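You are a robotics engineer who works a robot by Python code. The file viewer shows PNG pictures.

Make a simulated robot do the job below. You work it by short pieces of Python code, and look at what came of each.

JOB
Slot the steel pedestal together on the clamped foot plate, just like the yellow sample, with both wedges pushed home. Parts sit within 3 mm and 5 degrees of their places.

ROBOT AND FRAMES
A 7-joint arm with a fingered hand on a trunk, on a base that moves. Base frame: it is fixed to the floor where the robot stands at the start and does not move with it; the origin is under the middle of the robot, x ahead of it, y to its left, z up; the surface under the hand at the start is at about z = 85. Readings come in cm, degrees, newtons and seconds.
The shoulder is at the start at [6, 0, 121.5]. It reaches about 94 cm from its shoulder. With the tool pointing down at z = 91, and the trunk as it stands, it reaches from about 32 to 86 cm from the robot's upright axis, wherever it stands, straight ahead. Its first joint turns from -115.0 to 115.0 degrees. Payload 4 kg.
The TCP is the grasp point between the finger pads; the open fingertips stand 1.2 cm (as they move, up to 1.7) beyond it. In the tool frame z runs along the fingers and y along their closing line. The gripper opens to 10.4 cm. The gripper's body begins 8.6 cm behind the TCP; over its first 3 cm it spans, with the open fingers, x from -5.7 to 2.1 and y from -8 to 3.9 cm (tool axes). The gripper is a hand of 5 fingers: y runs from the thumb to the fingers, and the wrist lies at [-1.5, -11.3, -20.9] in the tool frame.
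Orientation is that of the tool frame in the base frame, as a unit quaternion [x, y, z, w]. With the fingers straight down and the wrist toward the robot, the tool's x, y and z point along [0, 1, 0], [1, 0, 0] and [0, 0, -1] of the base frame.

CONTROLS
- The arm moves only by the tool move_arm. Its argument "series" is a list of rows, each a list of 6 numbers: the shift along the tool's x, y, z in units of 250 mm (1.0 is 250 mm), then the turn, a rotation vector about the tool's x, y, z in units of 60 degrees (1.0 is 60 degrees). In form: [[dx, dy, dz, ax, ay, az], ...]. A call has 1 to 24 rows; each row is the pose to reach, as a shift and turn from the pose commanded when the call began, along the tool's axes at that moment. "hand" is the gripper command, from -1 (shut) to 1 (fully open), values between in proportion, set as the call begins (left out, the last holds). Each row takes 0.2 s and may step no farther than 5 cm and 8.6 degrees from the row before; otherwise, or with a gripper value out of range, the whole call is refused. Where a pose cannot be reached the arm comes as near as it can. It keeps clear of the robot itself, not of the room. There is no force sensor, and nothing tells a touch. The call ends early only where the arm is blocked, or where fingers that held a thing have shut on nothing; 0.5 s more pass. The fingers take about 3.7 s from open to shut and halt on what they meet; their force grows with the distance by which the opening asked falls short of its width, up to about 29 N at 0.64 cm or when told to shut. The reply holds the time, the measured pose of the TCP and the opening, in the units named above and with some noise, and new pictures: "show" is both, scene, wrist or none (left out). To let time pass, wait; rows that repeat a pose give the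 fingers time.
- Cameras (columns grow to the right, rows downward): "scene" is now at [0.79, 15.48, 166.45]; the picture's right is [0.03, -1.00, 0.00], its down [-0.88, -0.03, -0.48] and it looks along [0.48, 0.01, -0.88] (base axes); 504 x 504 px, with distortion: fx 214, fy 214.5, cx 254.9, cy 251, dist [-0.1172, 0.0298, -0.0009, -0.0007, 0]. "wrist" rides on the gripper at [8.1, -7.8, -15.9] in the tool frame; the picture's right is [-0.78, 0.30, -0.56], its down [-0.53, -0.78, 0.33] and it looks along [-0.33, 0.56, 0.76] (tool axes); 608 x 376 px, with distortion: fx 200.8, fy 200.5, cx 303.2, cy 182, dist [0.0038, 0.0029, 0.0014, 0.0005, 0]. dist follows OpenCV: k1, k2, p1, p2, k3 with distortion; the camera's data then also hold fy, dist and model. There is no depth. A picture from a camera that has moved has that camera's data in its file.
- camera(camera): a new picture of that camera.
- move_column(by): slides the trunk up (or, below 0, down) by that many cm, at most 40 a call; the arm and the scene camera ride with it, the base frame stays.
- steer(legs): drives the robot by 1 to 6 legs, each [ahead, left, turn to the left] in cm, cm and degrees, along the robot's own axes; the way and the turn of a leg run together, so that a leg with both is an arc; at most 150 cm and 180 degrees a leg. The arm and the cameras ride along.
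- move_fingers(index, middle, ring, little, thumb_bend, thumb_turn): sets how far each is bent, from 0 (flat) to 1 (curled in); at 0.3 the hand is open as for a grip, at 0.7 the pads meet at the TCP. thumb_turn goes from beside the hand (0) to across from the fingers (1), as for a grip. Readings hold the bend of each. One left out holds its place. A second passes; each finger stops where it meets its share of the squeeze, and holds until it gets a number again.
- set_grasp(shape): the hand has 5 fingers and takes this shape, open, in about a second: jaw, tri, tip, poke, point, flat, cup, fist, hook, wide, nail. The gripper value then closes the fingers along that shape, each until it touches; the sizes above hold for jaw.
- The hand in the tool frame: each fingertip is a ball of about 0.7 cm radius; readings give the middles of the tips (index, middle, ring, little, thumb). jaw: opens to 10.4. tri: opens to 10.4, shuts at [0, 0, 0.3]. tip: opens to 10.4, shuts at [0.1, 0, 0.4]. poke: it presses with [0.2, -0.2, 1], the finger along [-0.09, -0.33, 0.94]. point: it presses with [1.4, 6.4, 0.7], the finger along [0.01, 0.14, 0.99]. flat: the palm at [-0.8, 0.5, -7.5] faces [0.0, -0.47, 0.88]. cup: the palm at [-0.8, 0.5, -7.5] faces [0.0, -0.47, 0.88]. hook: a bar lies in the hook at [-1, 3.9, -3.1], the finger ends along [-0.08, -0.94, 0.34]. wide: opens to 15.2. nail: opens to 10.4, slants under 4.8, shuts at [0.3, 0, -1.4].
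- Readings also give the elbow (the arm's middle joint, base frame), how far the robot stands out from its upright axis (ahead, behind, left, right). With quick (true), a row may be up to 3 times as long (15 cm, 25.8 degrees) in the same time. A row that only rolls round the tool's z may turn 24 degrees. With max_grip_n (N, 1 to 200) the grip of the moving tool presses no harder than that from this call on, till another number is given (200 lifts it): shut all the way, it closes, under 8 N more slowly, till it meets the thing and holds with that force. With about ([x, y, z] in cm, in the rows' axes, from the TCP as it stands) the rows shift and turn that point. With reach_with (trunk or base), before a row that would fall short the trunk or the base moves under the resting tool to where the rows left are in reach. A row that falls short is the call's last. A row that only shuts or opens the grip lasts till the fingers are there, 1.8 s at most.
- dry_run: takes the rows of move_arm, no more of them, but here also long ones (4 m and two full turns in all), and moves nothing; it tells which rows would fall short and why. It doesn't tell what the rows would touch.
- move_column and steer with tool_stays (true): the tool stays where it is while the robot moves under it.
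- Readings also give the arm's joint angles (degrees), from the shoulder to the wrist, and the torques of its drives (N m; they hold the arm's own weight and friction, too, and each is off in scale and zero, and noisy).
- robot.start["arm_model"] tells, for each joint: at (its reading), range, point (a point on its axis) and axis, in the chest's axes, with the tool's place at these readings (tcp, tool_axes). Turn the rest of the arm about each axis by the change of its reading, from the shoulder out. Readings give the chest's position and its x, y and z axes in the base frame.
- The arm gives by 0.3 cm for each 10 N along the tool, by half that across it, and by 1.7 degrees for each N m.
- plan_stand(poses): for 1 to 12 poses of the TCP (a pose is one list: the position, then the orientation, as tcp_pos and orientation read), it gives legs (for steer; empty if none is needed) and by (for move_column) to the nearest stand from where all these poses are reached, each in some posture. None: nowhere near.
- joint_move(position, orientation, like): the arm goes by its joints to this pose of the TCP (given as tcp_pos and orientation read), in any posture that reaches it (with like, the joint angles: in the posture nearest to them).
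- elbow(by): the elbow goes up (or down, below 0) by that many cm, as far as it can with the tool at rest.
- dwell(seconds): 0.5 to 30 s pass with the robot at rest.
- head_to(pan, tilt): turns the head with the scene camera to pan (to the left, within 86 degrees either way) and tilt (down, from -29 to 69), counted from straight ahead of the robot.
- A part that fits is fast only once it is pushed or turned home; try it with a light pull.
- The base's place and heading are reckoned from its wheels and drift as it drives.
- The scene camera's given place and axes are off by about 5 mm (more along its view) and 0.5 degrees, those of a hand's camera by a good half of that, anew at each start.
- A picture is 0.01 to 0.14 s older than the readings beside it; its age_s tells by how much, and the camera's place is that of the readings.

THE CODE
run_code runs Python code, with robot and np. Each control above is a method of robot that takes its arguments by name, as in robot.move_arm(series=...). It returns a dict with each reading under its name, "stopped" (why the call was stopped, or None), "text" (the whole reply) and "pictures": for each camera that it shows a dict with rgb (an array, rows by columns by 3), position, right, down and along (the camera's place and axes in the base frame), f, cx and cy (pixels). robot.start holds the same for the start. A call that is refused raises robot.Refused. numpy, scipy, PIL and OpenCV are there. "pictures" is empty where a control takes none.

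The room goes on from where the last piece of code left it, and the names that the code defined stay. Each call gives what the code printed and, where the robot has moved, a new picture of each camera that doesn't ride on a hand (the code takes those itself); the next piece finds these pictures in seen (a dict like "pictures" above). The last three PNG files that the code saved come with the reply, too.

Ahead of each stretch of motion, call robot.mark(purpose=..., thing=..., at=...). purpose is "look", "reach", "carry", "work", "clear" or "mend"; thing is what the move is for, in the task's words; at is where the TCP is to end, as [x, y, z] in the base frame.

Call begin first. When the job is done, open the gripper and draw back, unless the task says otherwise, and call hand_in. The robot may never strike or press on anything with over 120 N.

Request:
begin()

```text
The code runs in /workdir/runs/start0.
time_s: 0.0
tcp_pos: [40.66, -22.72, 116.96]
orientation: [0.708, 0.706, 0.0, 0.0]
gripper_width: 10.38
shape: jaw
bend: [0.3, 0.3, 0.3, 0.3, 0.3, 0.97]
fingertips: [[0.56, 5.78, 0.32], [-1.1, 5.85, 0.33], [-2.78, 5.83, 0.08], [-4.26, 5.74, -1.98], [-0.05, -5.83, 0.16]]
joint angles: [58.6, 6.5, 13.2, 115.3, 41.1, 38.3, -74.2]
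joint torques: [0.19, -8.83, 1.16, -6.79, 0.4, -0.11, 0.1]
elbow: [8.11, -3.31, 156.32]
trunk travel left (down, up): [-79.5, 19.5]
robot x, y, heading: [0.31, -0.13, 0.1]
stands out: [48.4, 27.6, 27.6, 29.8]
chest position: [-0.12, -0.1, 121.6]
chest axes: [[1.0, 0.0, -0.0007], [0.0, 1.0, 0.0], [0.0007, 0.0, 1.0]]
head pan, tilt: [1.6, 61.4]
at 0 s; pictures: scene
```

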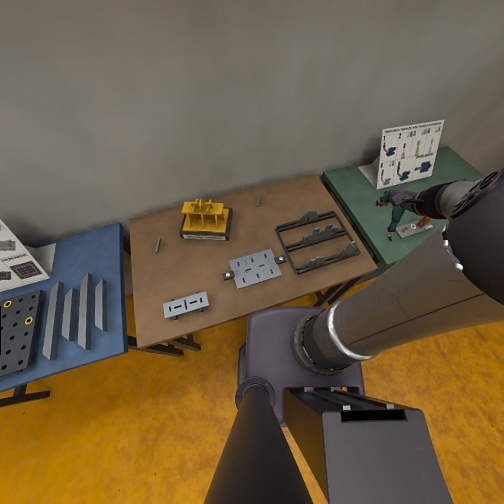

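```python
import cv2, os
from PIL import Image
print(robot.start.keys())
print(robot.start['arm_model'])
p=robot.camera(camera='scene'); print(p['text'])
sc=p['pictures']['scene']; print({k:v for k,v in sc.items() if k!='rgb'})
w=robot.camera(camera='wrist')['pictures']['wrist']; print({k:v for k,v in w.items() if k!='rgb'})
def save(rgb,name,box=None,s=3):
    im=Image.fromarray(np.asarray(rgb).astype(np.uint8))
    if box: im=im.crop(box)
    im.resize((int(im.width*s),int(im.height*s)),Image.BICUBIC).save(name)
save(sc['rgb'],'s.png',(120,160,390,360),5)
save(w['rgb'],'w.png',None,2)
```

```text
dict_keys(['stopped', 'text', 'time_s', 'tcp_pos', 'orientation', 'gripper_width', 'shape', 'bend', 'fingertips', 'joint angles', 'joint torques', 'elbow', 'trunk travel left (down, up)', 'robot x, y, heading', 'stands out', 'chest position', 'chest axes', 'head pan, tilt', 'pictures', 'arm_model'])
{'at': [58.58, 6.54, 13.23, 115.3, 41.11, 38.33, -74.2], 'range': [[-112.0, 112.0], [-18.0, 155.0], [-147.0, 147.0], [2.0, 152.0], [-164.0, 164.0], [-115.0, 115.0], [-172.0, 172.0]], 'point': [[5.93, 0.0, -9.98], [5.92, 0.0, 0.02], [6.54, -1.02, 10.45], [7.98, -3.4, 34.79], [14.78, -10.09, 28.91], [29.23, -24.29, 16.43], [33.45, -24.29, 10.85]], 'axis': [[0.0007, 0.0, -1.0], [0.8534, 0.5212, 0.0006], [0.0587, -0.0972, 0.9935], [0.7122, 0.7015, 0.0266], [0.6073, -0.5968, -0.5244], [0.7681, 0.2724, 0.5796], [0.6023, 0.0, -0.7983]], 'slides': [False, False, False, False, False, False, False], 'tcp': [40.59, -22.79, -4.48], 'tool_axes': [[0.0, 1.0, 0.0], [1.0, 0.0, 0.0006], [0.0006, 0.0, -1.0]]}
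taken
{'position': array([  0.79,  15.48, 166.45]), 'right': array([ 0.0285, -0.9996,  0.    ]), 'down': array([-0.8777, -0.025 , -0.4785]), 'along': array([ 0.4783,  0.0136, -0.8781]), 'f': 214.0, 'cx': 254.9, 'cy': 251.0, 'fy': 214.5, 'dist': array([-0.1172,  0.0298, -0.0009, -0.0007,  0.    ]), 'model': 'radial', 'age_s': 0.045}
{'position': array([ 32.85, -14.73, 132.92]), 'right': array([ 0.2968, -0.7758,  0.5568]), 'down': array([-0.777 , -0.5351, -0.3315]), 'along': array([ 0.5551, -0.3342, -0.7617]), 'f': 200.8, 'cx': 303.2, 'cy': 182.0, 'fy': 200.5, 'dist': array([0.0038, 0.0029, 0.0014, 0.0005, 0.    ]), 'model': 'radial', 'age_s': 0.027}
at 0 s; pictures: s.png, w.png
```

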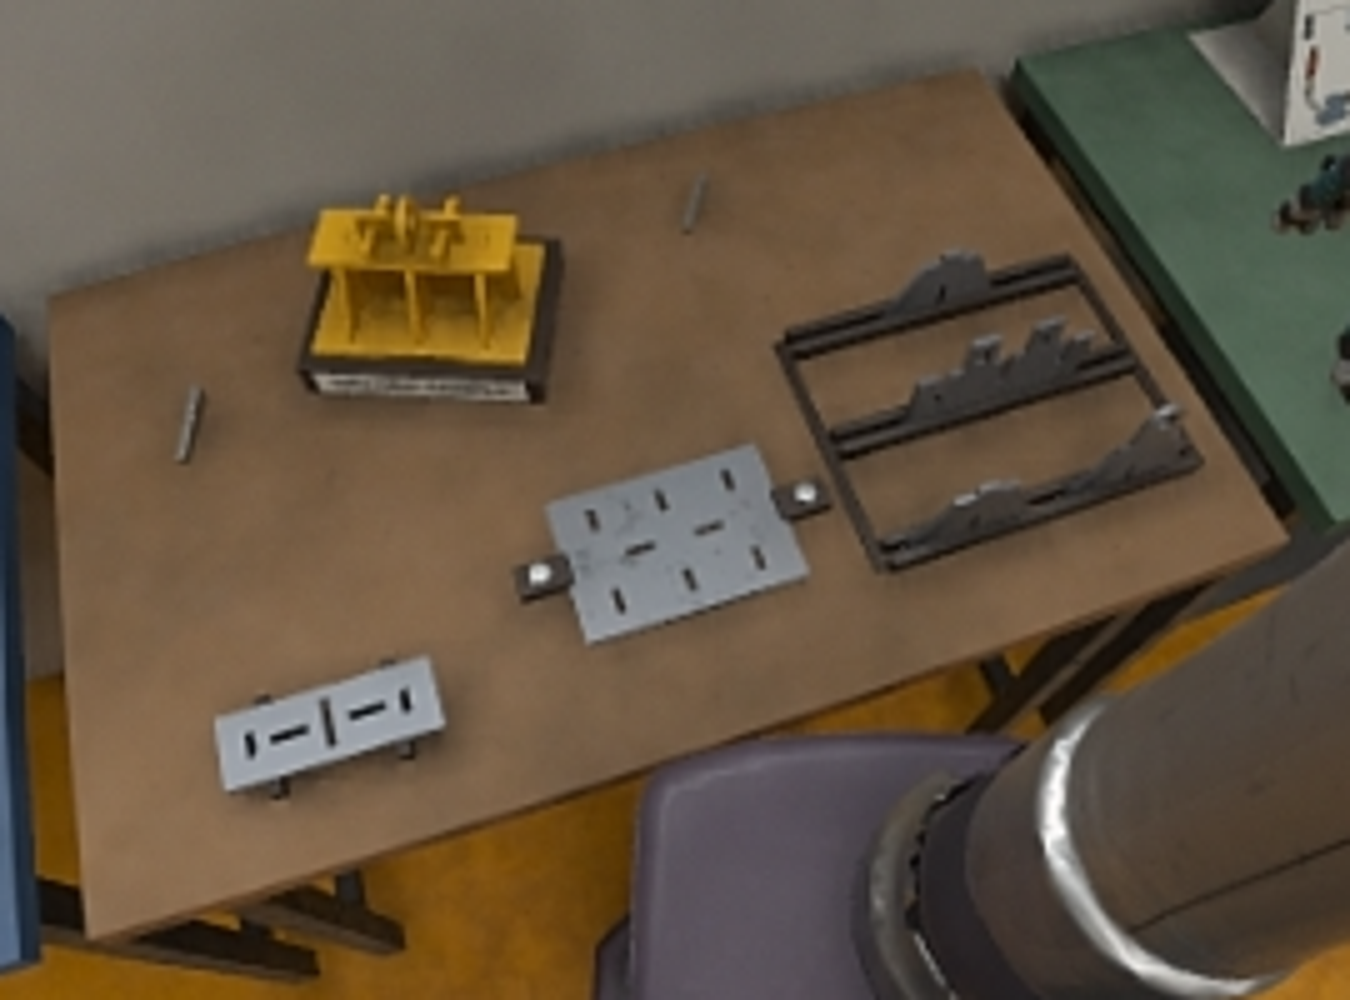

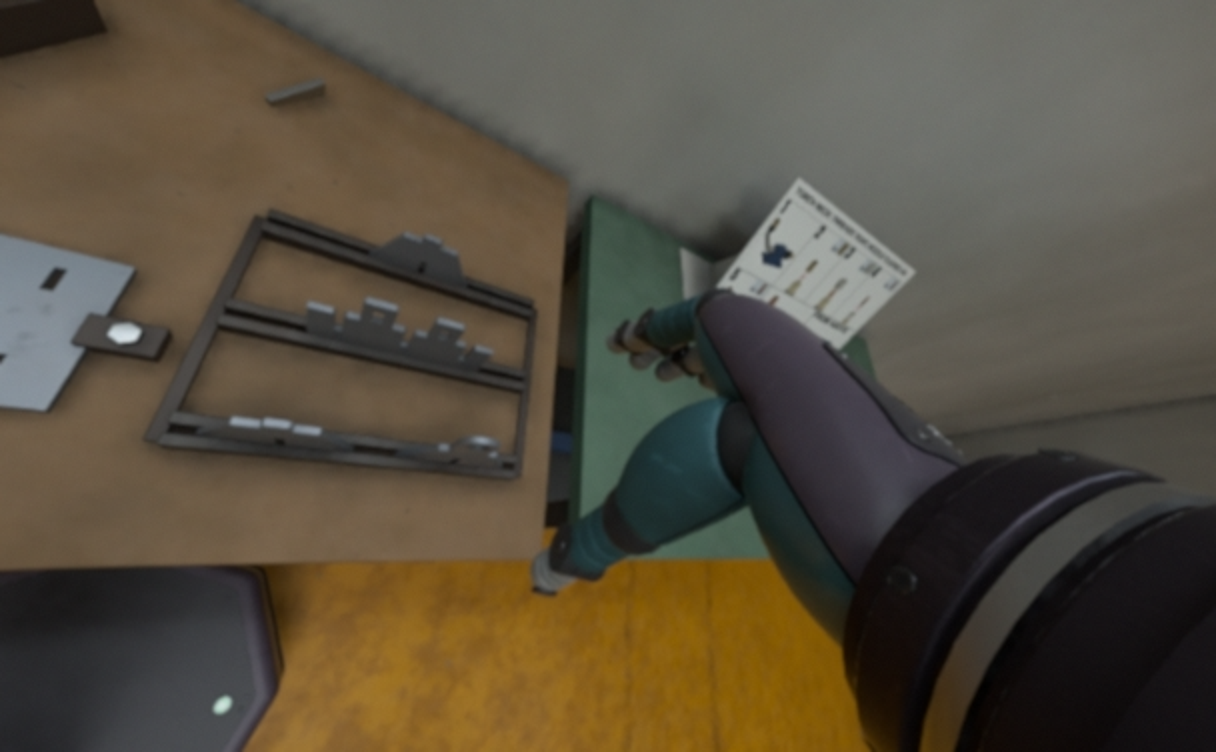

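```python
from scipy.spatial.transform import Rotation as Rot
def grab(cam,n=8):
    ps=[robot.camera(camera=cam)['pictures'][cam] for _ in range(n)]
    d=dict(ps[-1]); d['rgb']=np.mean([np.asarray(p['rgb'],float) for p in ps],0)
    for k in ['position','right','down','along']: d[k]=np.mean([p[k] for p in ps],0)
    return d
def KD(c): return np.array([[c['f'],0,c['cx']],[0,c['fy'],c['cy']],[0,0,1.]]), np.array(c['dist'],float)
def Rc(c):
    R=np.array([c['right'],c['down'],c['along']],float); u,s,vt=np.linalg.svd(R); return u@vt
def proj(c,P):
    P=np.atleast_2d(np.array(P,float)); K,D=KD(c)
    Q=(P-c['position'])@Rc(c).T
    return cv2.projectPoints(Q.reshape(-1,1,3),np.zeros(3),np.zeros(3),K,D)[0].reshape(-1,2)
def ray(c,uv):
    K,D=KD(c); uv=np.atleast_2d(np.array(uv,float))
    n=cv2.undistortPointsIter(uv.reshape(-1,1,2),K,D,None,None,(3,50,1e-9)).reshape(-1,2)
    return np.c_[n,np.ones(len(n))]@Rc(c)
def onz(c,uv,z):
    r=ray(c,uv); return c['position']+r*((z-c['position'][2])/r[:,2])[:,None]
def save(rgb,name,box=None,s=3,gain=1,gamma=1):
    a=np.clip(255*(np.clip(np.asarray(rgb,float)*gain,0,255)/255)**gamma,0,255)
    im=Image.fromarray(a.astype(np.uint8))
    if box: im=im.crop(box)
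    im.resize((int(im.width*s),int(im.height*s)),Image.LANCZOS).save(name)
S0=grab('scene',12); W0=grab('wrist',12)
save(S0['rgb'],'a.png',(170,188,240,248),16)
save(S0['rgb'],'b.png',(268,200,368,280),12,gamma=0.7)
save(W0['rgb'],'c.png',(60,90,290,250),6,gamma=0.7)
def z5(p): return [(120+(u+.5)/5-.5,160+(v+.5)/5-.5) for u,v in p]
print(onz(S0,z5([(546,503),(755,445),(809,573),(587,643)]),86))
print(onz(S0,z5([(215,717),(429,657),(445,727),(225,793)]),88))
print(onz(S0,z5([(197,387),(182,461),(703,175),(687,232)]),85.5))
print(onz(S0,z5([(48,298),(978,68),(1288,540),(90,938)]),85))
print(onz(S0,z5([(780,340),(1072,257),(1203,462),(882,572)]),86))
print(robot.camera(camera='scene'))
```

```text
[[39.92011512 27.53622544 86.        ]
 [45.97963511  9.99578626 86.        ]
 [34.22779318  5.67609209 86.        ]
 [27.81422118 23.28061955 86.        ]]
[[20.17529587 50.93374347 88.        ]
 [25.59742096 35.12456911 88.        ]
 [20.24908764 33.22815631 88.        ]
 [14.58115435 48.96923726 88.        ]]
[[50.88877221 60.78859098 85.5       ]
 [43.22240299 60.25312478 85.5       ]
 [77.45393909 14.96784813 85.5       ]
 [69.90246621 16.41765432 85.5       ]]
[[ 61.16621511  79.20945971  85.        ]
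 [ 95.30135416 -15.44584571  85.        ]
 [ 38.48142131 -36.3464906   85.        ]
 [  4.03210041  58.35433348  85.        ]]
[[ 57.00765367   7.62889764  86.        ]
 [ 67.83644102 -21.19669969  86.        ]
 [ 45.40752586 -29.58043573  86.        ]
 [ 34.45695692  -0.29268756  86.        ]]
{'stopped': None, 'text': 'taken', 'taken': '', 'pictures': {'scene': {'position': array([  0.79,  15.48, 166.45]), 'right': array([ 0.0285, -0.9996,  0.    ]), 'down': array([-0.8777, -0.025 , -0.4785]), 'along': array([ 0.4783,  0.0136, -0.8781]), 'f': 214.0, 'cx': 254.9, 'cy': 251.0, 'fy': 214.5, 'dist': array([-0.1172,  0.0298, -0.0009, -0.0007,  0.    ]), 'model': 'radial', 'age_s': 0.045, 'rgb': array([[[111, 103,  94],
        [111, 104,  94],
        [110, 103,  92],
        ...,
        [111, 104,  96],
        [110, 104,  95],
        [112, 105,  97]],

       [[112, 104,  94],
        [110, 103,  93],
        [111, 104,  93],
        ...,
        [111, 105,  96],
        [112, 106,  97],
        [111, 105,  97]],

       [[110, 103,  93],
        [110, 104,  93],
        [110, 104,  93],
        ...,
        [111, 105,  97],
        [110, 105,  96],
        [111, 106,  97]],

       ...,

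       [[187, 126,   0],
        [187, 126,   0],
        [186, 125,   0],
        ...,
        [175, 118,  19],
        [175, 119,  17],
        [177, 120,  17]],

       [[188, 126,   0],
        [187, 125,   0],
        [187, 125,   1],
        ...,
        [175, 119,  21],
        [174, 118,  17],
        [176, 119,  17]],

       [[187, 125,   0],
        [187, 125,   0],
        [186, 125,   1],
        ...,
        [175, 119,  22],
        [176, 120,  21],
        [177, 119,  19]]], shape=(504, 504, 3), dtype=uint8)}}}
at 0 s; pictures: a.png, b.png, c.png
```

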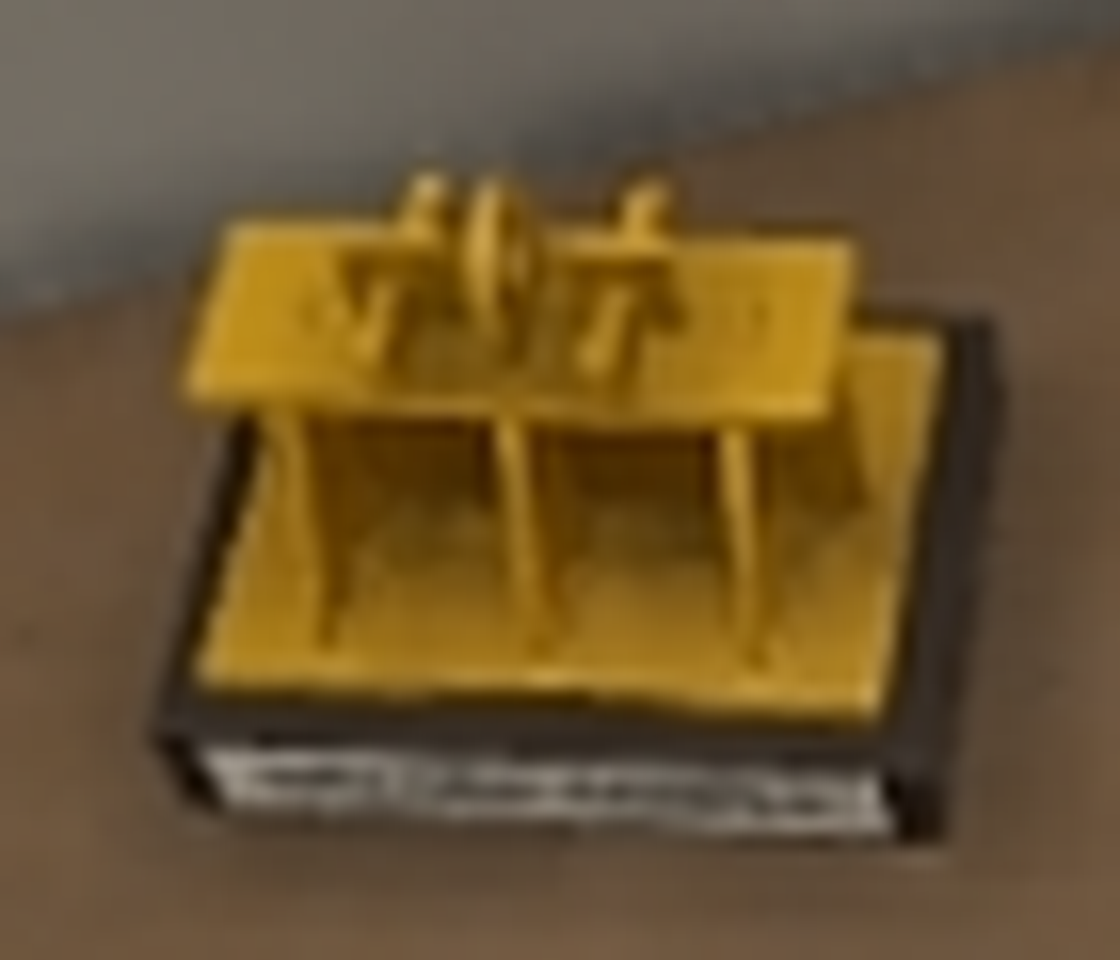

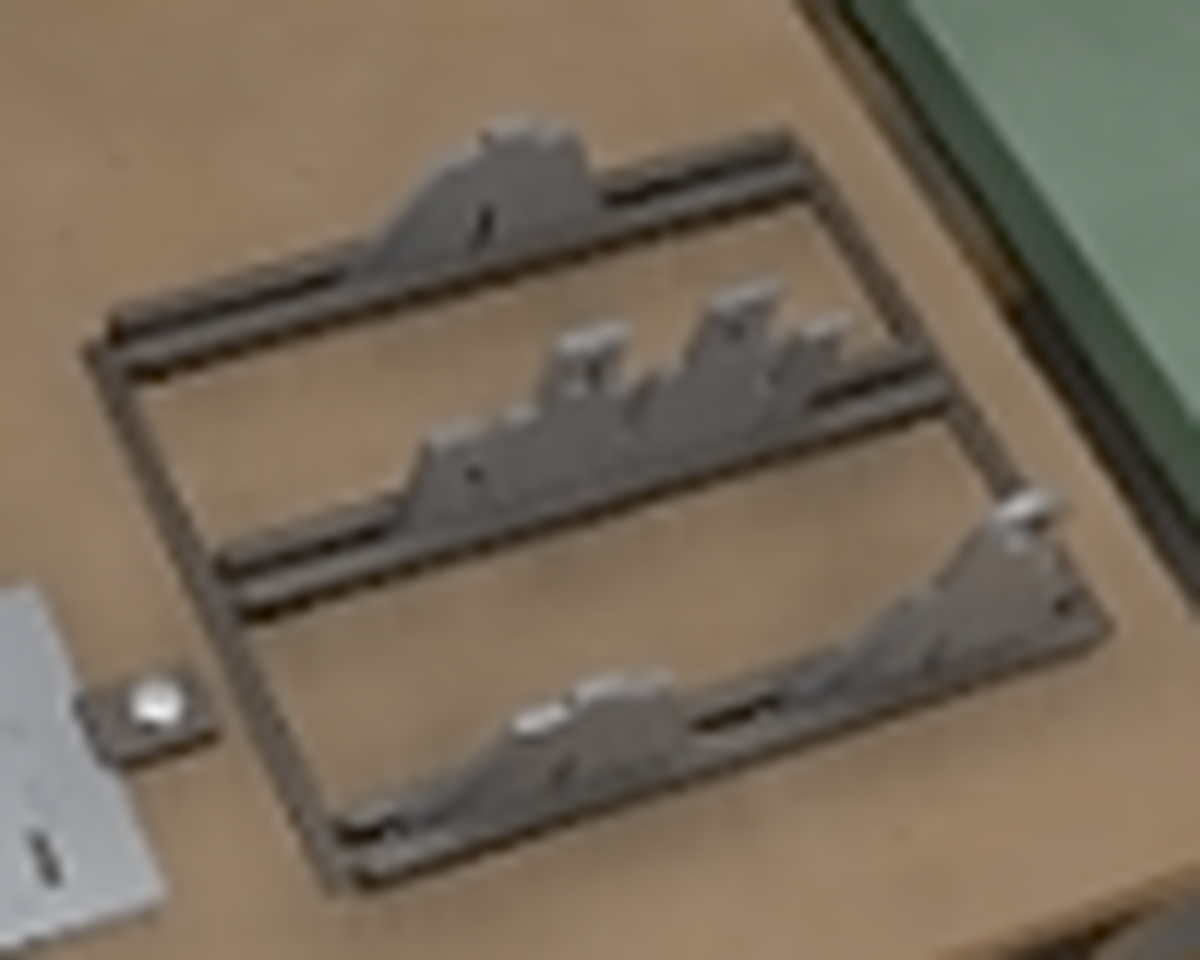

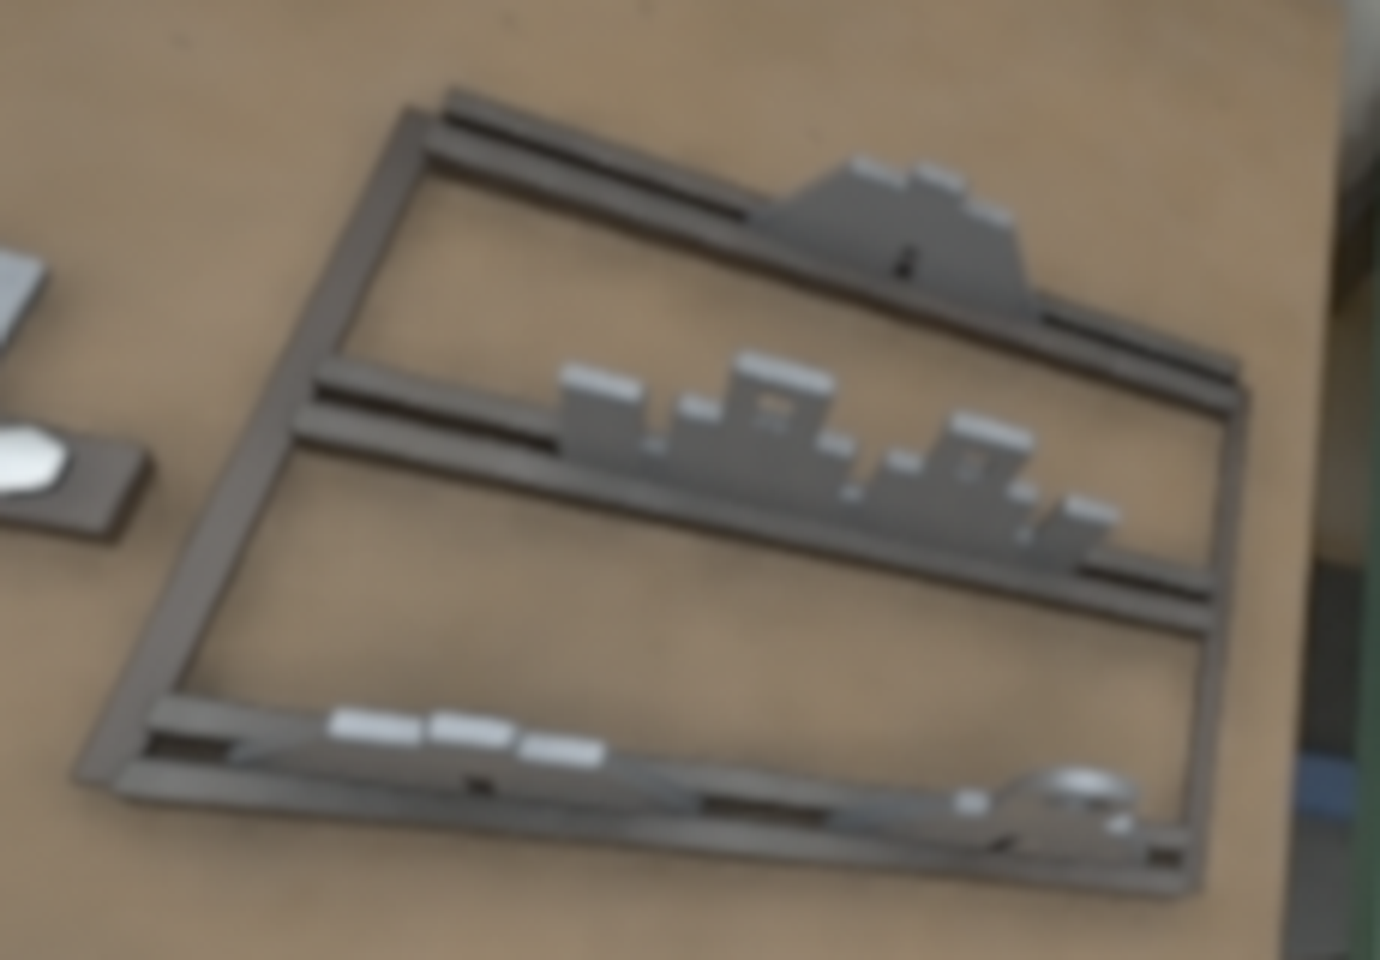

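```python
def rect(c,O,U,V,ur,vr,res=0.02):
    us=np.arange(ur[0],ur[1],res); vs=np.arange(vr[1],vr[0],-res)
    uu,vv=np.meshgrid(us,vs)
    P=np.array(O)+uu[...,None]*np.array(U)+vv[...,None]*np.array(V)
    uv=fproj(c,P.reshape(-1,3)).reshape(*uu.shape,2).astype(np.float32)
    return cv2.remap(np.asarray(c['rgb'],np.float32),uv[...,0],uv[...,1],cv2.INTER_CUBIC)
def fproj(c,P):
    Q=(np.atleast_2d(P)-c['position'])@Rc(c).T
    x=Q[:,0]/Q[:,2]; y=Q[:,1]/Q[:,2]; k1,k2,p1,p2,k3=c['dist']; r2=x*x+y*y
    k=1+k1*r2+k2*r2*r2+k3*r2**3
    return np.c_[c['f']*(x*k+2*p1*x*y+p2*(r2+2*x*x))+c['cx'], c['fy']*(y*k+p1*(r2+2*y*y)+2*p2*x*y)+c['cy']]
def rsave(c,name,O,U,V,ur,vr,res=0.02,gamma=1,gain=1,grid=1):
    a=rect(c,O,U,V,ur,vr,res); a=np.clip(255*(np.clip(a*gain,0,255)/255)**gamma,0,255).astype(np.uint8).copy()
    for u in np.arange(np.ceil(ur[0]),ur[1],grid):
        x=int(round((u-ur[0])/res)); cv2.putText(a,'%g'%u,(x-5,12),0,0.4,(255,255,0),1)
        for v in np.arange(np.ceil(vr[0]),vr[1],grid):
            y=int(round((vr[1]-v)/res)); cv2.circle(a,(x,y),1,(255,0,0),-1)
    for v in np.arange(np.ceil(vr[0]),vr[1],grid):
        y=int(round((vr[1]-v)/res)); cv2.putText(a,'%g'%v,(0,y+4),0,0.4,(255,255,0),1)
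    if name: Image.fromarray(a).save(name)
    return a
def dirv(a): return np.array([np.cos(np.radians(a)),np.sin(np.radians(a)),0])
Z=np.array([0,0,1.])
def tri(obs):
    A=np.zeros((3,3)); b=np.zeros(3)
    for c,uv in obs:
        r=ray(c,uv)[0]; r/=np.linalg.norm(r); M=np.eye(3)-np.outer(r,r); A+=M; b+=M@c['position']
    P=np.linalg.solve(A,b)
    return P,[np.round(fproj(c,P)[0]-uv,2) for c,uv in obs]
def uz(box,s,p): return (box[0]+(p[0]+.5)/s-.5,box[1]+(p[1]+.5)/s-.5)
np.set_printoptions(precision=2,suppress=True,linewidth=150)
for n,a,b in [('tab1',(592,337),(785,373)),('tab2',(745,295),(992,431)),('endL',(455,435),(602,383)),('endR',(825,325),(1092,510)),('ribN',(600,688),(471,731)),('ribF',(515,127),(940,178)),('eye',(1025,507),(1083,780)),('bolt',(155,700),(15,460))]:
    print(n,tri([(S0,uz((268,200),12,a)),(W0,uz((60,90),6,b))]))
rsave(S0,'a.png',(37,16.6,86),dirv(-70),dirv(20),(-13,13),(-8,8))
rsave(S0,'b.png',(20.2,42.1,88),dirv(-70),dirv(20),(-11,11),(-6,6))
```

```text
tab1 (array([51.03, -8.19, 95.69]), [array([-0.16, -0.48]), array([-0.26,  1.09])])
tab2 (array([ 53.23, -13.88,  95.4 ]), [array([-0.18, -0.53]), array([-0.27,  1.13])])
endL (array([49.26, -4.03, 92.2 ]), [array([-0.22, -0.58]), array([-0.28,  1.38])])
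endR (array([ 54.77, -18.23,  91.6 ]), [array([-0.18, -0.43]), array([-0.14,  0.9 ])])
ribN (array([39.01, -7.76, 93.01]), [array([-0.21, -0.29]), array([0.02, 0.89])])
ribF (array([62.15, -7.3 , 93.21]), [array([-0.05, -0.55]), array([-0.48,  1.  ])])
eye (array([ 44.44, -21.85,  96.04]), [array([-0.23, -0.22]), array([0.13, 0.66])])
bolt (array([41.42,  6.02, 86.75]), [array([-0.18, -0.37]), array([-0.13,  1.06])])
at 0 s; pictures: a.png, b.png
```

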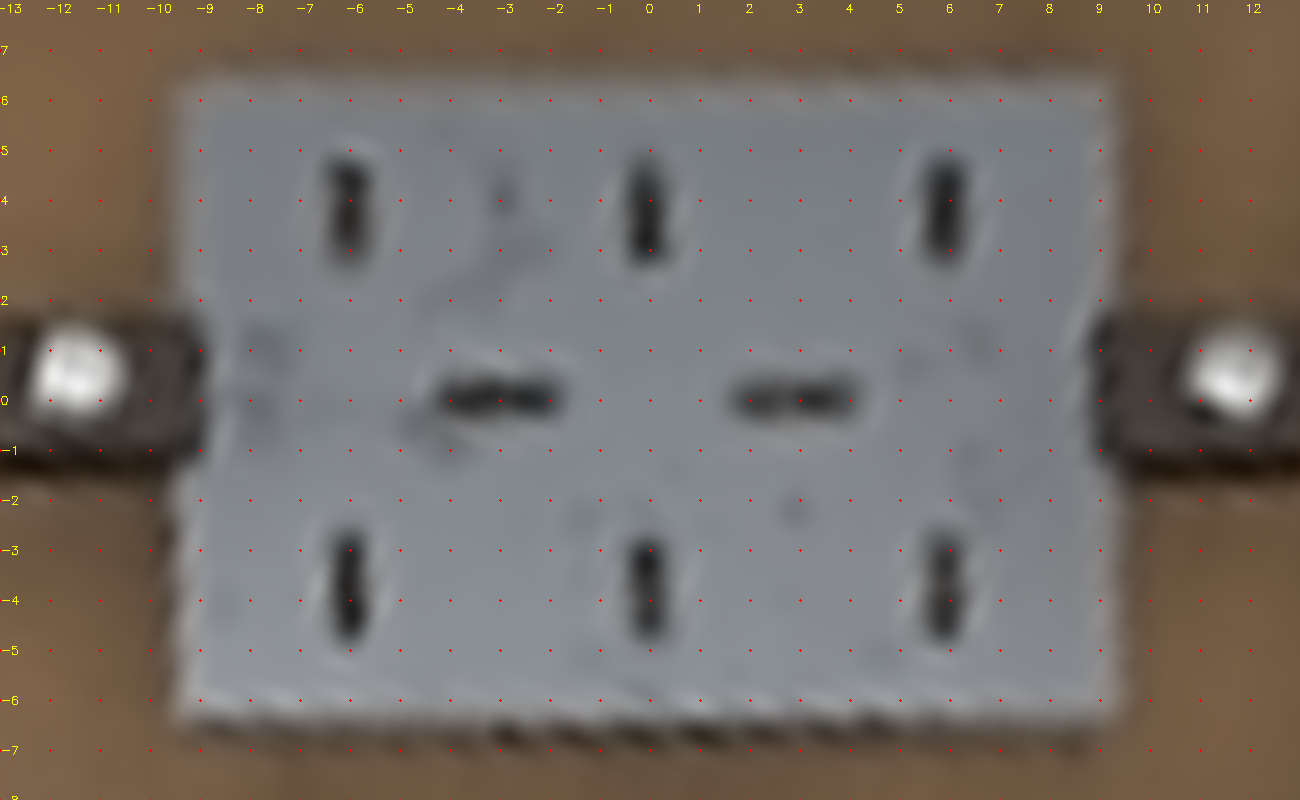

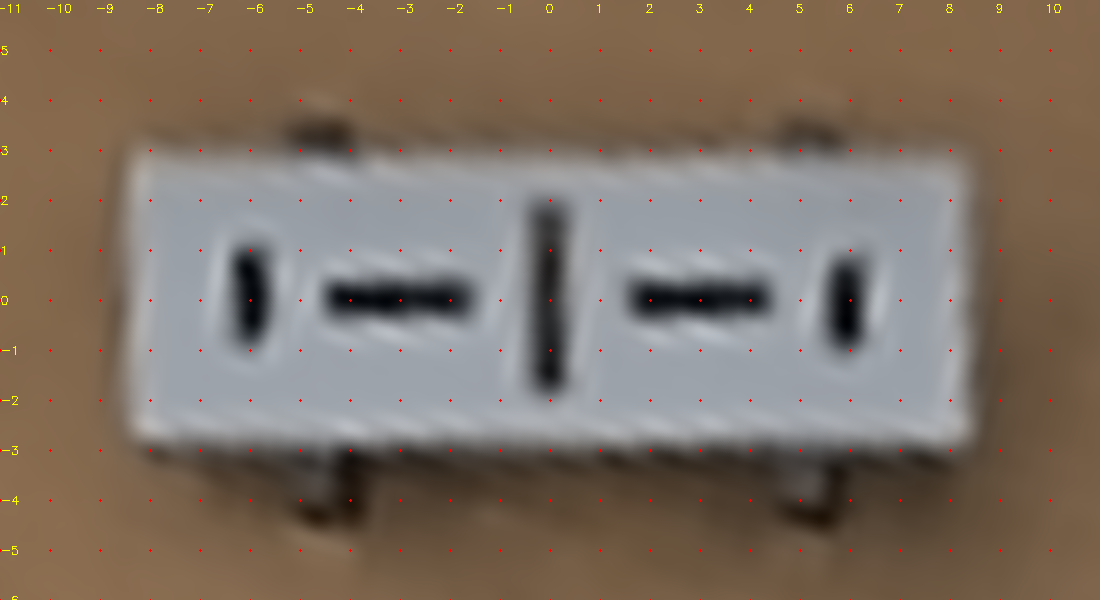

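```python
rsave(W0,'a.png',np.array([52.1,-11.03,0])-0.3*dirv(20),dirv(-70),Z,(-12,12),(84,98),gamma=0.7)
rsave(W0,'b.png',np.array([62.15,-7.3,0])-0.3*dirv(20),dirv(-70),Z,(-9,9),(84,98),gamma=0.7)
rsave(S0,'c.png',np.array([44.44,-21.85,0])-0.3*dirv(20),dirv(-70),Z,(-23,8),(84,98),res=0.025,gamma=0.7)
def Rdown(yaw):
    y=dirv(yaw); z=-Z; return np.array([np.cross(y,z),y,z]).T
def pose(P,R): return list(map(float,P))+list(map(float,Rot.from_matrix(R).as_quat()))
for n,P,yaw in [('web',(52,-11,91),20),('webp',(37,16.6,90),20),('ribN',(39,-7.8,91),20),('ribF',(62,-7.3,91),20),('eye',(44.4,-21.9,92),20),('rib110',(37,16.6,90),110),('ribL',(35,22.2,90),110),('rib-70',(37,16.6,90),-70),('top',(20.2,42.1,88),20),('w1',(47,60.5,86),94),('w2',(73.7,15.7,86),79),('w1b',(47,60.5,86),-86),('w2b',(73.7,15.7,86),-101)]:
    print(n,robot.plan_stand(poses=[pose(P,Rdown(yaw))])['text'])
```

```text
web legs: []
by: 0.0
webp legs: []
by: 0.0
ribN legs: []
by: 0.0
ribF legs: []
by: 0.0
eye legs: []
by: 0.0
rib110 legs: []
by: 0.0
ribL legs: []
by: 0.0
rib-70 legs: []
by: 0.0
top legs: []
by: 0.0
w1 legs: [[7.5, 7.5, 0.0]]
by: -10.0
w2 legs: [[15.0, 0.0, 0.0]]
by: 0.0
w1b legs: [[15.0, 22.5, 0.0]]
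by: 0.0
w2b legs: [[22.5, 0.0, 0.0]]
by: 0.0
at 0 s; pictures: scene, a.png, b.png, c.png
```

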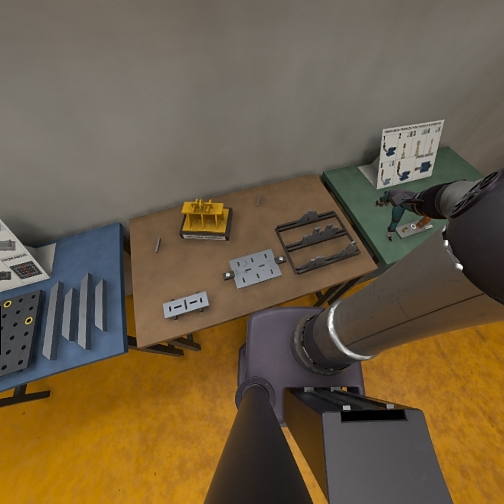

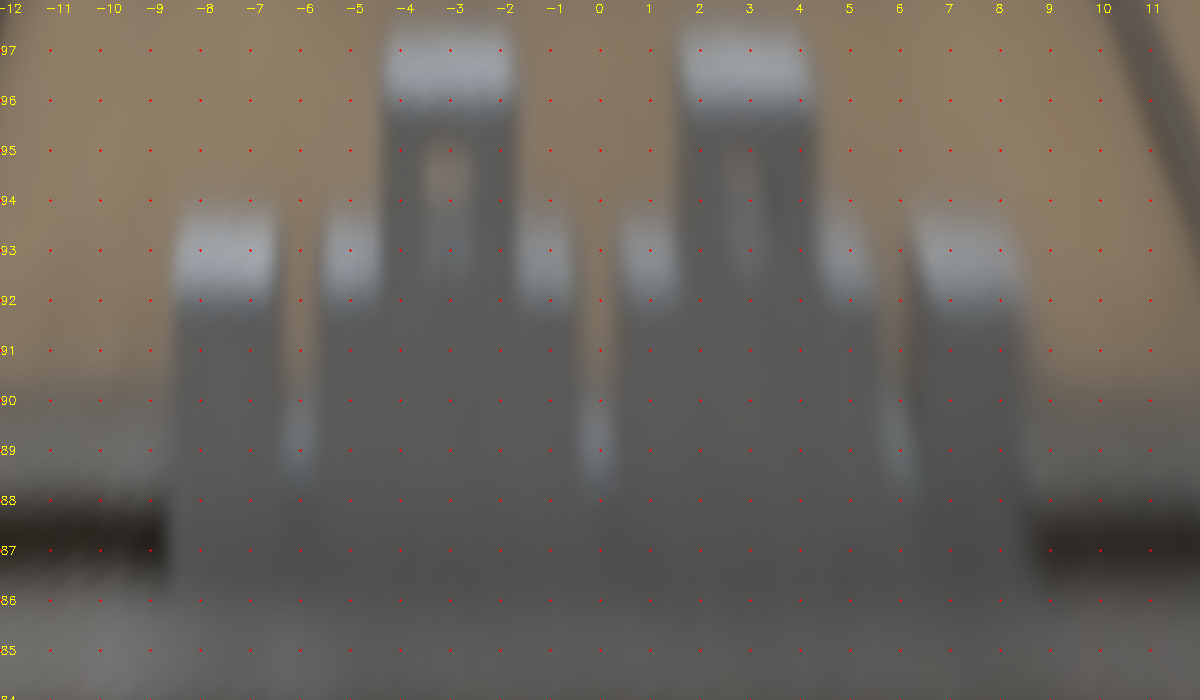

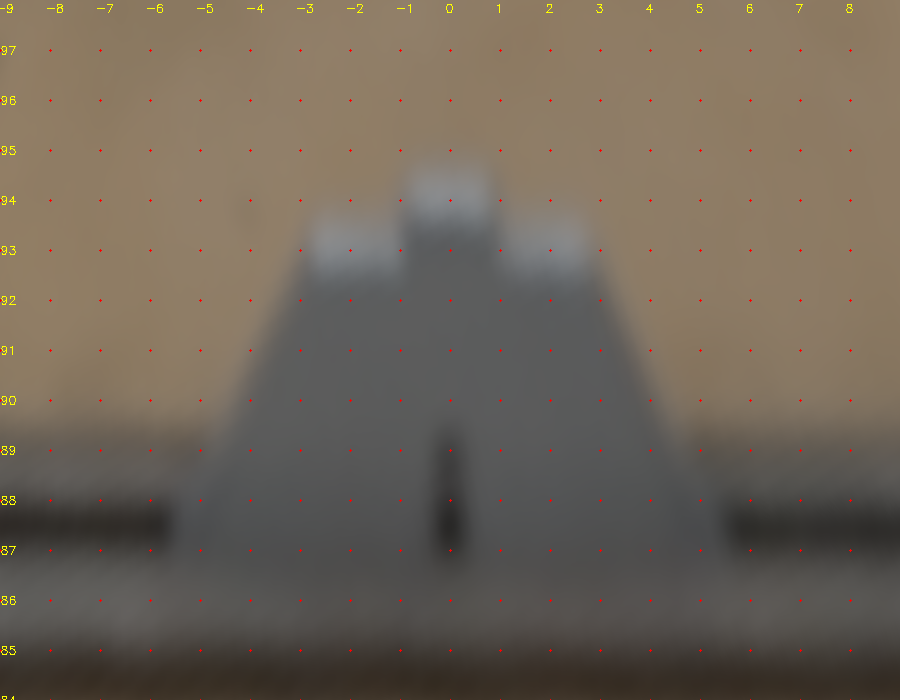

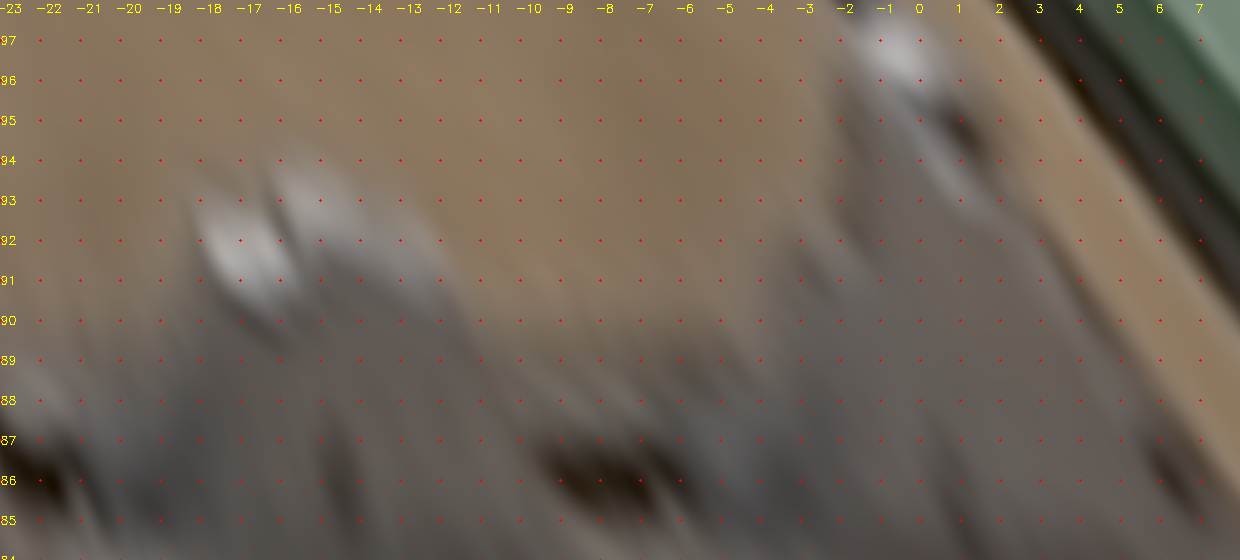

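```python
for i in range(4):
    w=robot.camera(camera='wrist')['pictures']['wrist']; print(w['position'],list(w['right']),list(w['along']))
from scipy.spatial.transform import Slerp
CP=np.array([40.62,-22.8,117.0]); CR=Rdown(0)
def mkrows(way,P0,R0,step=3.0,ang=6.0,ease=True):
    # way: list of (P,R); returns rows relative to P0,R0 along the polyline
    Ps=[np.array(P0,float)]+[np.array(p,float) for p,r in way]; Rs=[R0]+[r for p,r in way]
    L=[max(np.linalg.norm(Ps[i+1]-Ps[i])/step,np.degrees(Rot.from_matrix(Rs[i].T@Rs[i+1]).magnitude())/ang,1e-6) for i in range(len(way))]
    out=[]
    for i in range(len(way)):
        n=max(1,int(np.ceil(L[i]-1e-6))); rv=Rot.from_matrix(Rs[i].T@Rs[i+1]).as_rotvec()
        for k in range(1,n+1):
            t=k/n; out.append((Ps[i]+(Ps[i+1]-Ps[i])*t,Rs[i]@Rot.from_rotvec(rv*t).as_matrix()))
    return out
def torows(ps,P0,R0):
    return [list(map(float,np.r_[R0.T@(p-P0)/25,np.degrees(Rot.from_matrix(R0.T@r).as_rotvec())/60])) for p,r in ps]
def dry(way):
    return robot.dry_run(series=torows([(np.array(p,float),r) for p,r in way],CP,CR))['text']
print(dry([((52.1,-11,100),Rdown(20)),((52.1,-11,90.5),Rdown(20)),((52.1,-11,102),Rdown(20)),((37,16.6,96),Rdown(20)),((37,16.6,90),Rdown(20)),((37,16.6,100),Rdown(20)),((39,-7.8,100),Rdown(20)),((39,-7.8,91),Rdown(20)),((39,-7.8,104),Rdown(20)),((37,16.6,104),Rdown(110)),((35,22,91),Rdown(110))]))
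print(dry([((39,-7.8,104),Rdown(20)),((37,16.6,104),Rdown(-70)),((35,22,91),Rdown(-70))]))
```

```text
[ 32.85 -14.73 132.92] [np.float64(0.2968), np.float64(-0.7758), np.float64(0.5568)] [np.float64(0.5551), np.float64(-0.3342), np.float64(-0.7617)]
[ 32.85 -14.73 132.92] [np.float64(0.2968), np.float64(-0.7758), np.float64(0.5568)] [np.float64(0.5551), np.float64(-0.3342), np.float64(-0.7617)]
[ 32.85 -14.73 132.92] [np.float64(0.2968), np.float64(-0.7758), np.float64(0.5568)] [np.float64(0.5551), np.float64(-0.3342), np.float64(-0.7617)]
[ 32.85 -14.73 132.92] [np.float64(0.2968), np.float64(-0.7758), np.float64(0.5568)] [np.float64(0.5551), np.float64(-0.3342), np.float64(-0.7617)]
every row is in reach
fingertips at the last pose, as now bent (base frame): [[32.5, 27.3, 90.7], [34.1, 27.9, 90.6], [35.7, 28.5, 91.0], [37.1, 28.8, 92.9], [37.1, 16.5, 90.8]]
every row is in reach
fingertips at the last pose, as now bent (base frame): [[37.6, 16.8, 90.7], [36.0, 16.1, 90.6], [34.4, 15.5, 91.0], [33.0, 15.2, 92.9], [33.0, 27.6, 90.8]]
at 0 s; pictures: scene
```

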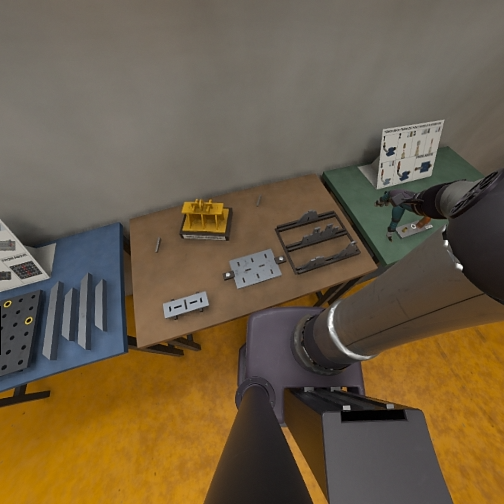

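```python
LOG=[]
def go(way,hand=None,step=3.0,ang=6.0,quiet=False,raw=False,**kw):
    global CP,CR,last
    ps=way if raw else mkrows(way,CP,CR,step,ang)
    while ps:
        ch,ps=ps[:24],ps[24:]
        args=dict(series=torows(ch,CP,CR),**kw)
        if hand is not None: args['hand']=float(hand)
        r=robot.move_arm(**args); last=r
        CP,CR=np.array(ch[-1][0],float),ch[-1][1]
        if r['stopped']: print('STOPPED',r['stopped']); print(r['text']); break
    Rm=Rot.from_quat(r['orientation']).as_matrix()
    LOG.append((CP.copy(),CR.copy(),{k:v for k,v in r.items() if k!='pictures'}))
    if not quiet:
        print('t',r['time_s'],'cmd',CP,'err',np.array(r['tcp_pos'])-CP,'rot',np.degrees(Rot.from_matrix(Rm@CR.T).as_rotvec()),'w',r['gripper_width'])
        print('  q',r['joint angles'],'tau',r['joint torques']); print('  tips',r['fingertips'],'chest',r['chest position'])
    return r
def hw(w): return 2*w/10.4-1
def smooth(way,step=3.0,ang=6.0,k=2):
    # polyline through way, corners rounded and ends eased
    ps=[(CP,CR)]*(k+1)+mkrows(way,CP,CR,step,ang); ps=ps+[ps[-1]]*k
    out=[]
    for i in range(1,len(ps)-k):
        win=ps[i:i+k+1]
        out.append((np.mean([p for p,r in win],0),Rot.from_matrix([r for p,r in win]).mean().as_matrix()))
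    return out
robot.mark(purpose='reach',thing='web plate of the pedestal',at=[52.1,-11.0,90.6])
r=go(smooth([((52.1,-11.0,100),Rdown(20))]),hand=hw(4.5),raw=True)
print(r['text'])
W1=grab('wrist'); S1=grab('scene')
save(W1['rgb'],'w.png',None,2.4,gamma=0.8)
print(W1['position'],CP+CR@np.array([8.1,-7.8,-15.9]))
```

```text
t 3.1 cmd [ 52.1 -11.  100. ] err [ 0.06 -0.06 -0.01] rot [ 0.    0.   -0.05] w 4.44
  q [48.4, 38.8, 29.4, 111.5, 50.3, 12.0, -96.5] tau [0.52, -14.93, 3.62, -4.06, 0.08, 0.22, 0.04]
  tips [[0.61, 2.85, 0.36], [-1.14, 2.86, 0.42], [-2.68, 2.97, 0.02], [-4.18, 3.19, -1.23], [-0.01, -3.03, 0.36]] chest [0.04, -0.1, 121.51]
time_s: 3.1
tcp_pos: [52.16, -11.06, 99.99]
orientation: [0.574, 0.819, 0.0, 0.0]
gripper_width: 4.44
shape: jaw
bend: [0.53, 0.53, 0.53, 0.53, 0.52, 1.0]
fingertips: [[0.61, 2.85, 0.36], [-1.14, 2.86, 0.42], [-2.68, 2.97, 0.02], [-4.18, 3.19, -1.23], [-0.01, -3.03, 0.36]]
joint angles: [48.4, 38.8, 29.4, 111.5, 50.3, 12.0, -96.5]
joint torques: [0.52, -14.93, 3.62, -4.06, 0.08, 0.22, 0.04]
elbow: [20.33, -16.14, 148.73]
joints allow a turn about the tool's z of: [360.0, -180.0]
trunk travel left (down, up): [-79.5, 19.5]
robot x, y, heading: [0.31, -0.13, 0.1]
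stands out: [59.0, 27.6, 27.6, 27.6]
chest position: [0.04, -0.1, 121.51]
chest axes: [[1.0, 0.0, -0.0013], [0.0, 1.0, 0.0002], [0.0013, -0.0002, 1.0]]
head pan, tilt: [1.6, 61.4]
[ 42.05  -6.15 116.03] [ 42.    -6.06 115.9 ]
at 3 s; pictures: scene, w.png
```

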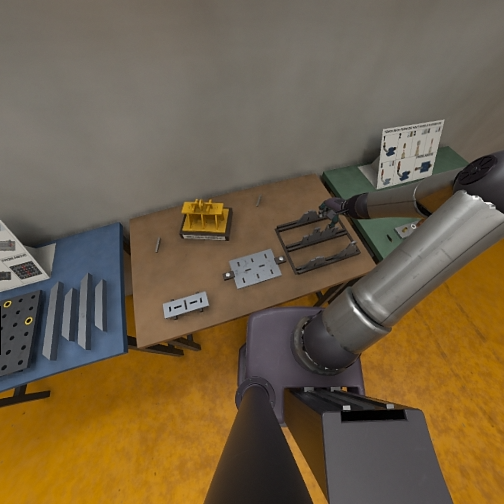

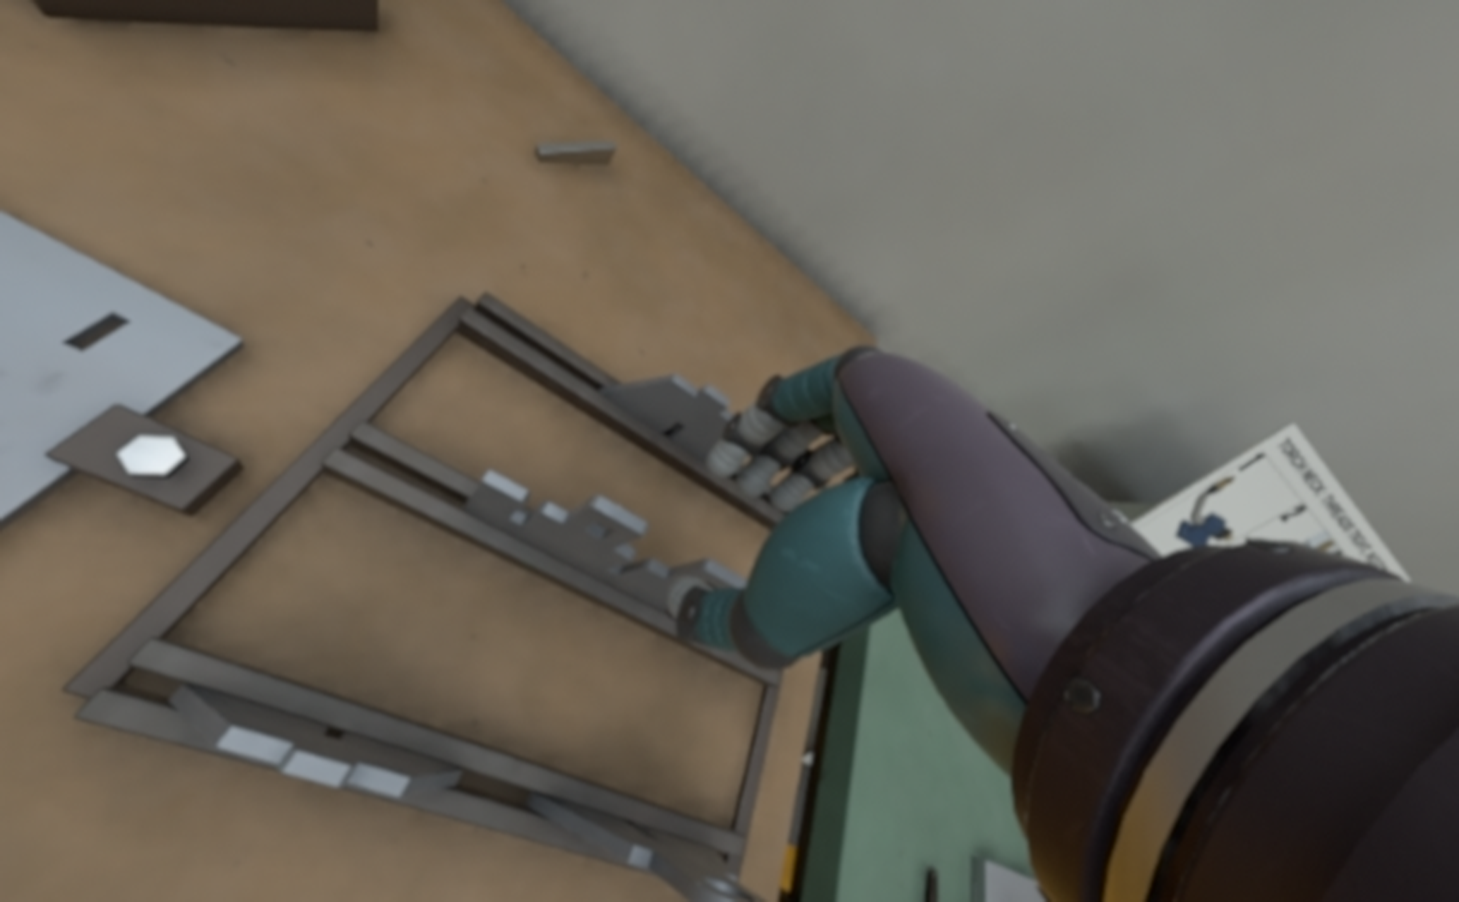

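```python
save(W1['rgb'],'a.png',(180,140,330,270),9,gamma=0.7)
save(W1['rgb'],'b.png',(0,80,150,230),8,gamma=0.7)
save(W0['rgb'],'c.png',(0,100,120,230),9,gamma=0.7)
```

```text
at 3 s; pictures: a.png, b.png, c.png
```

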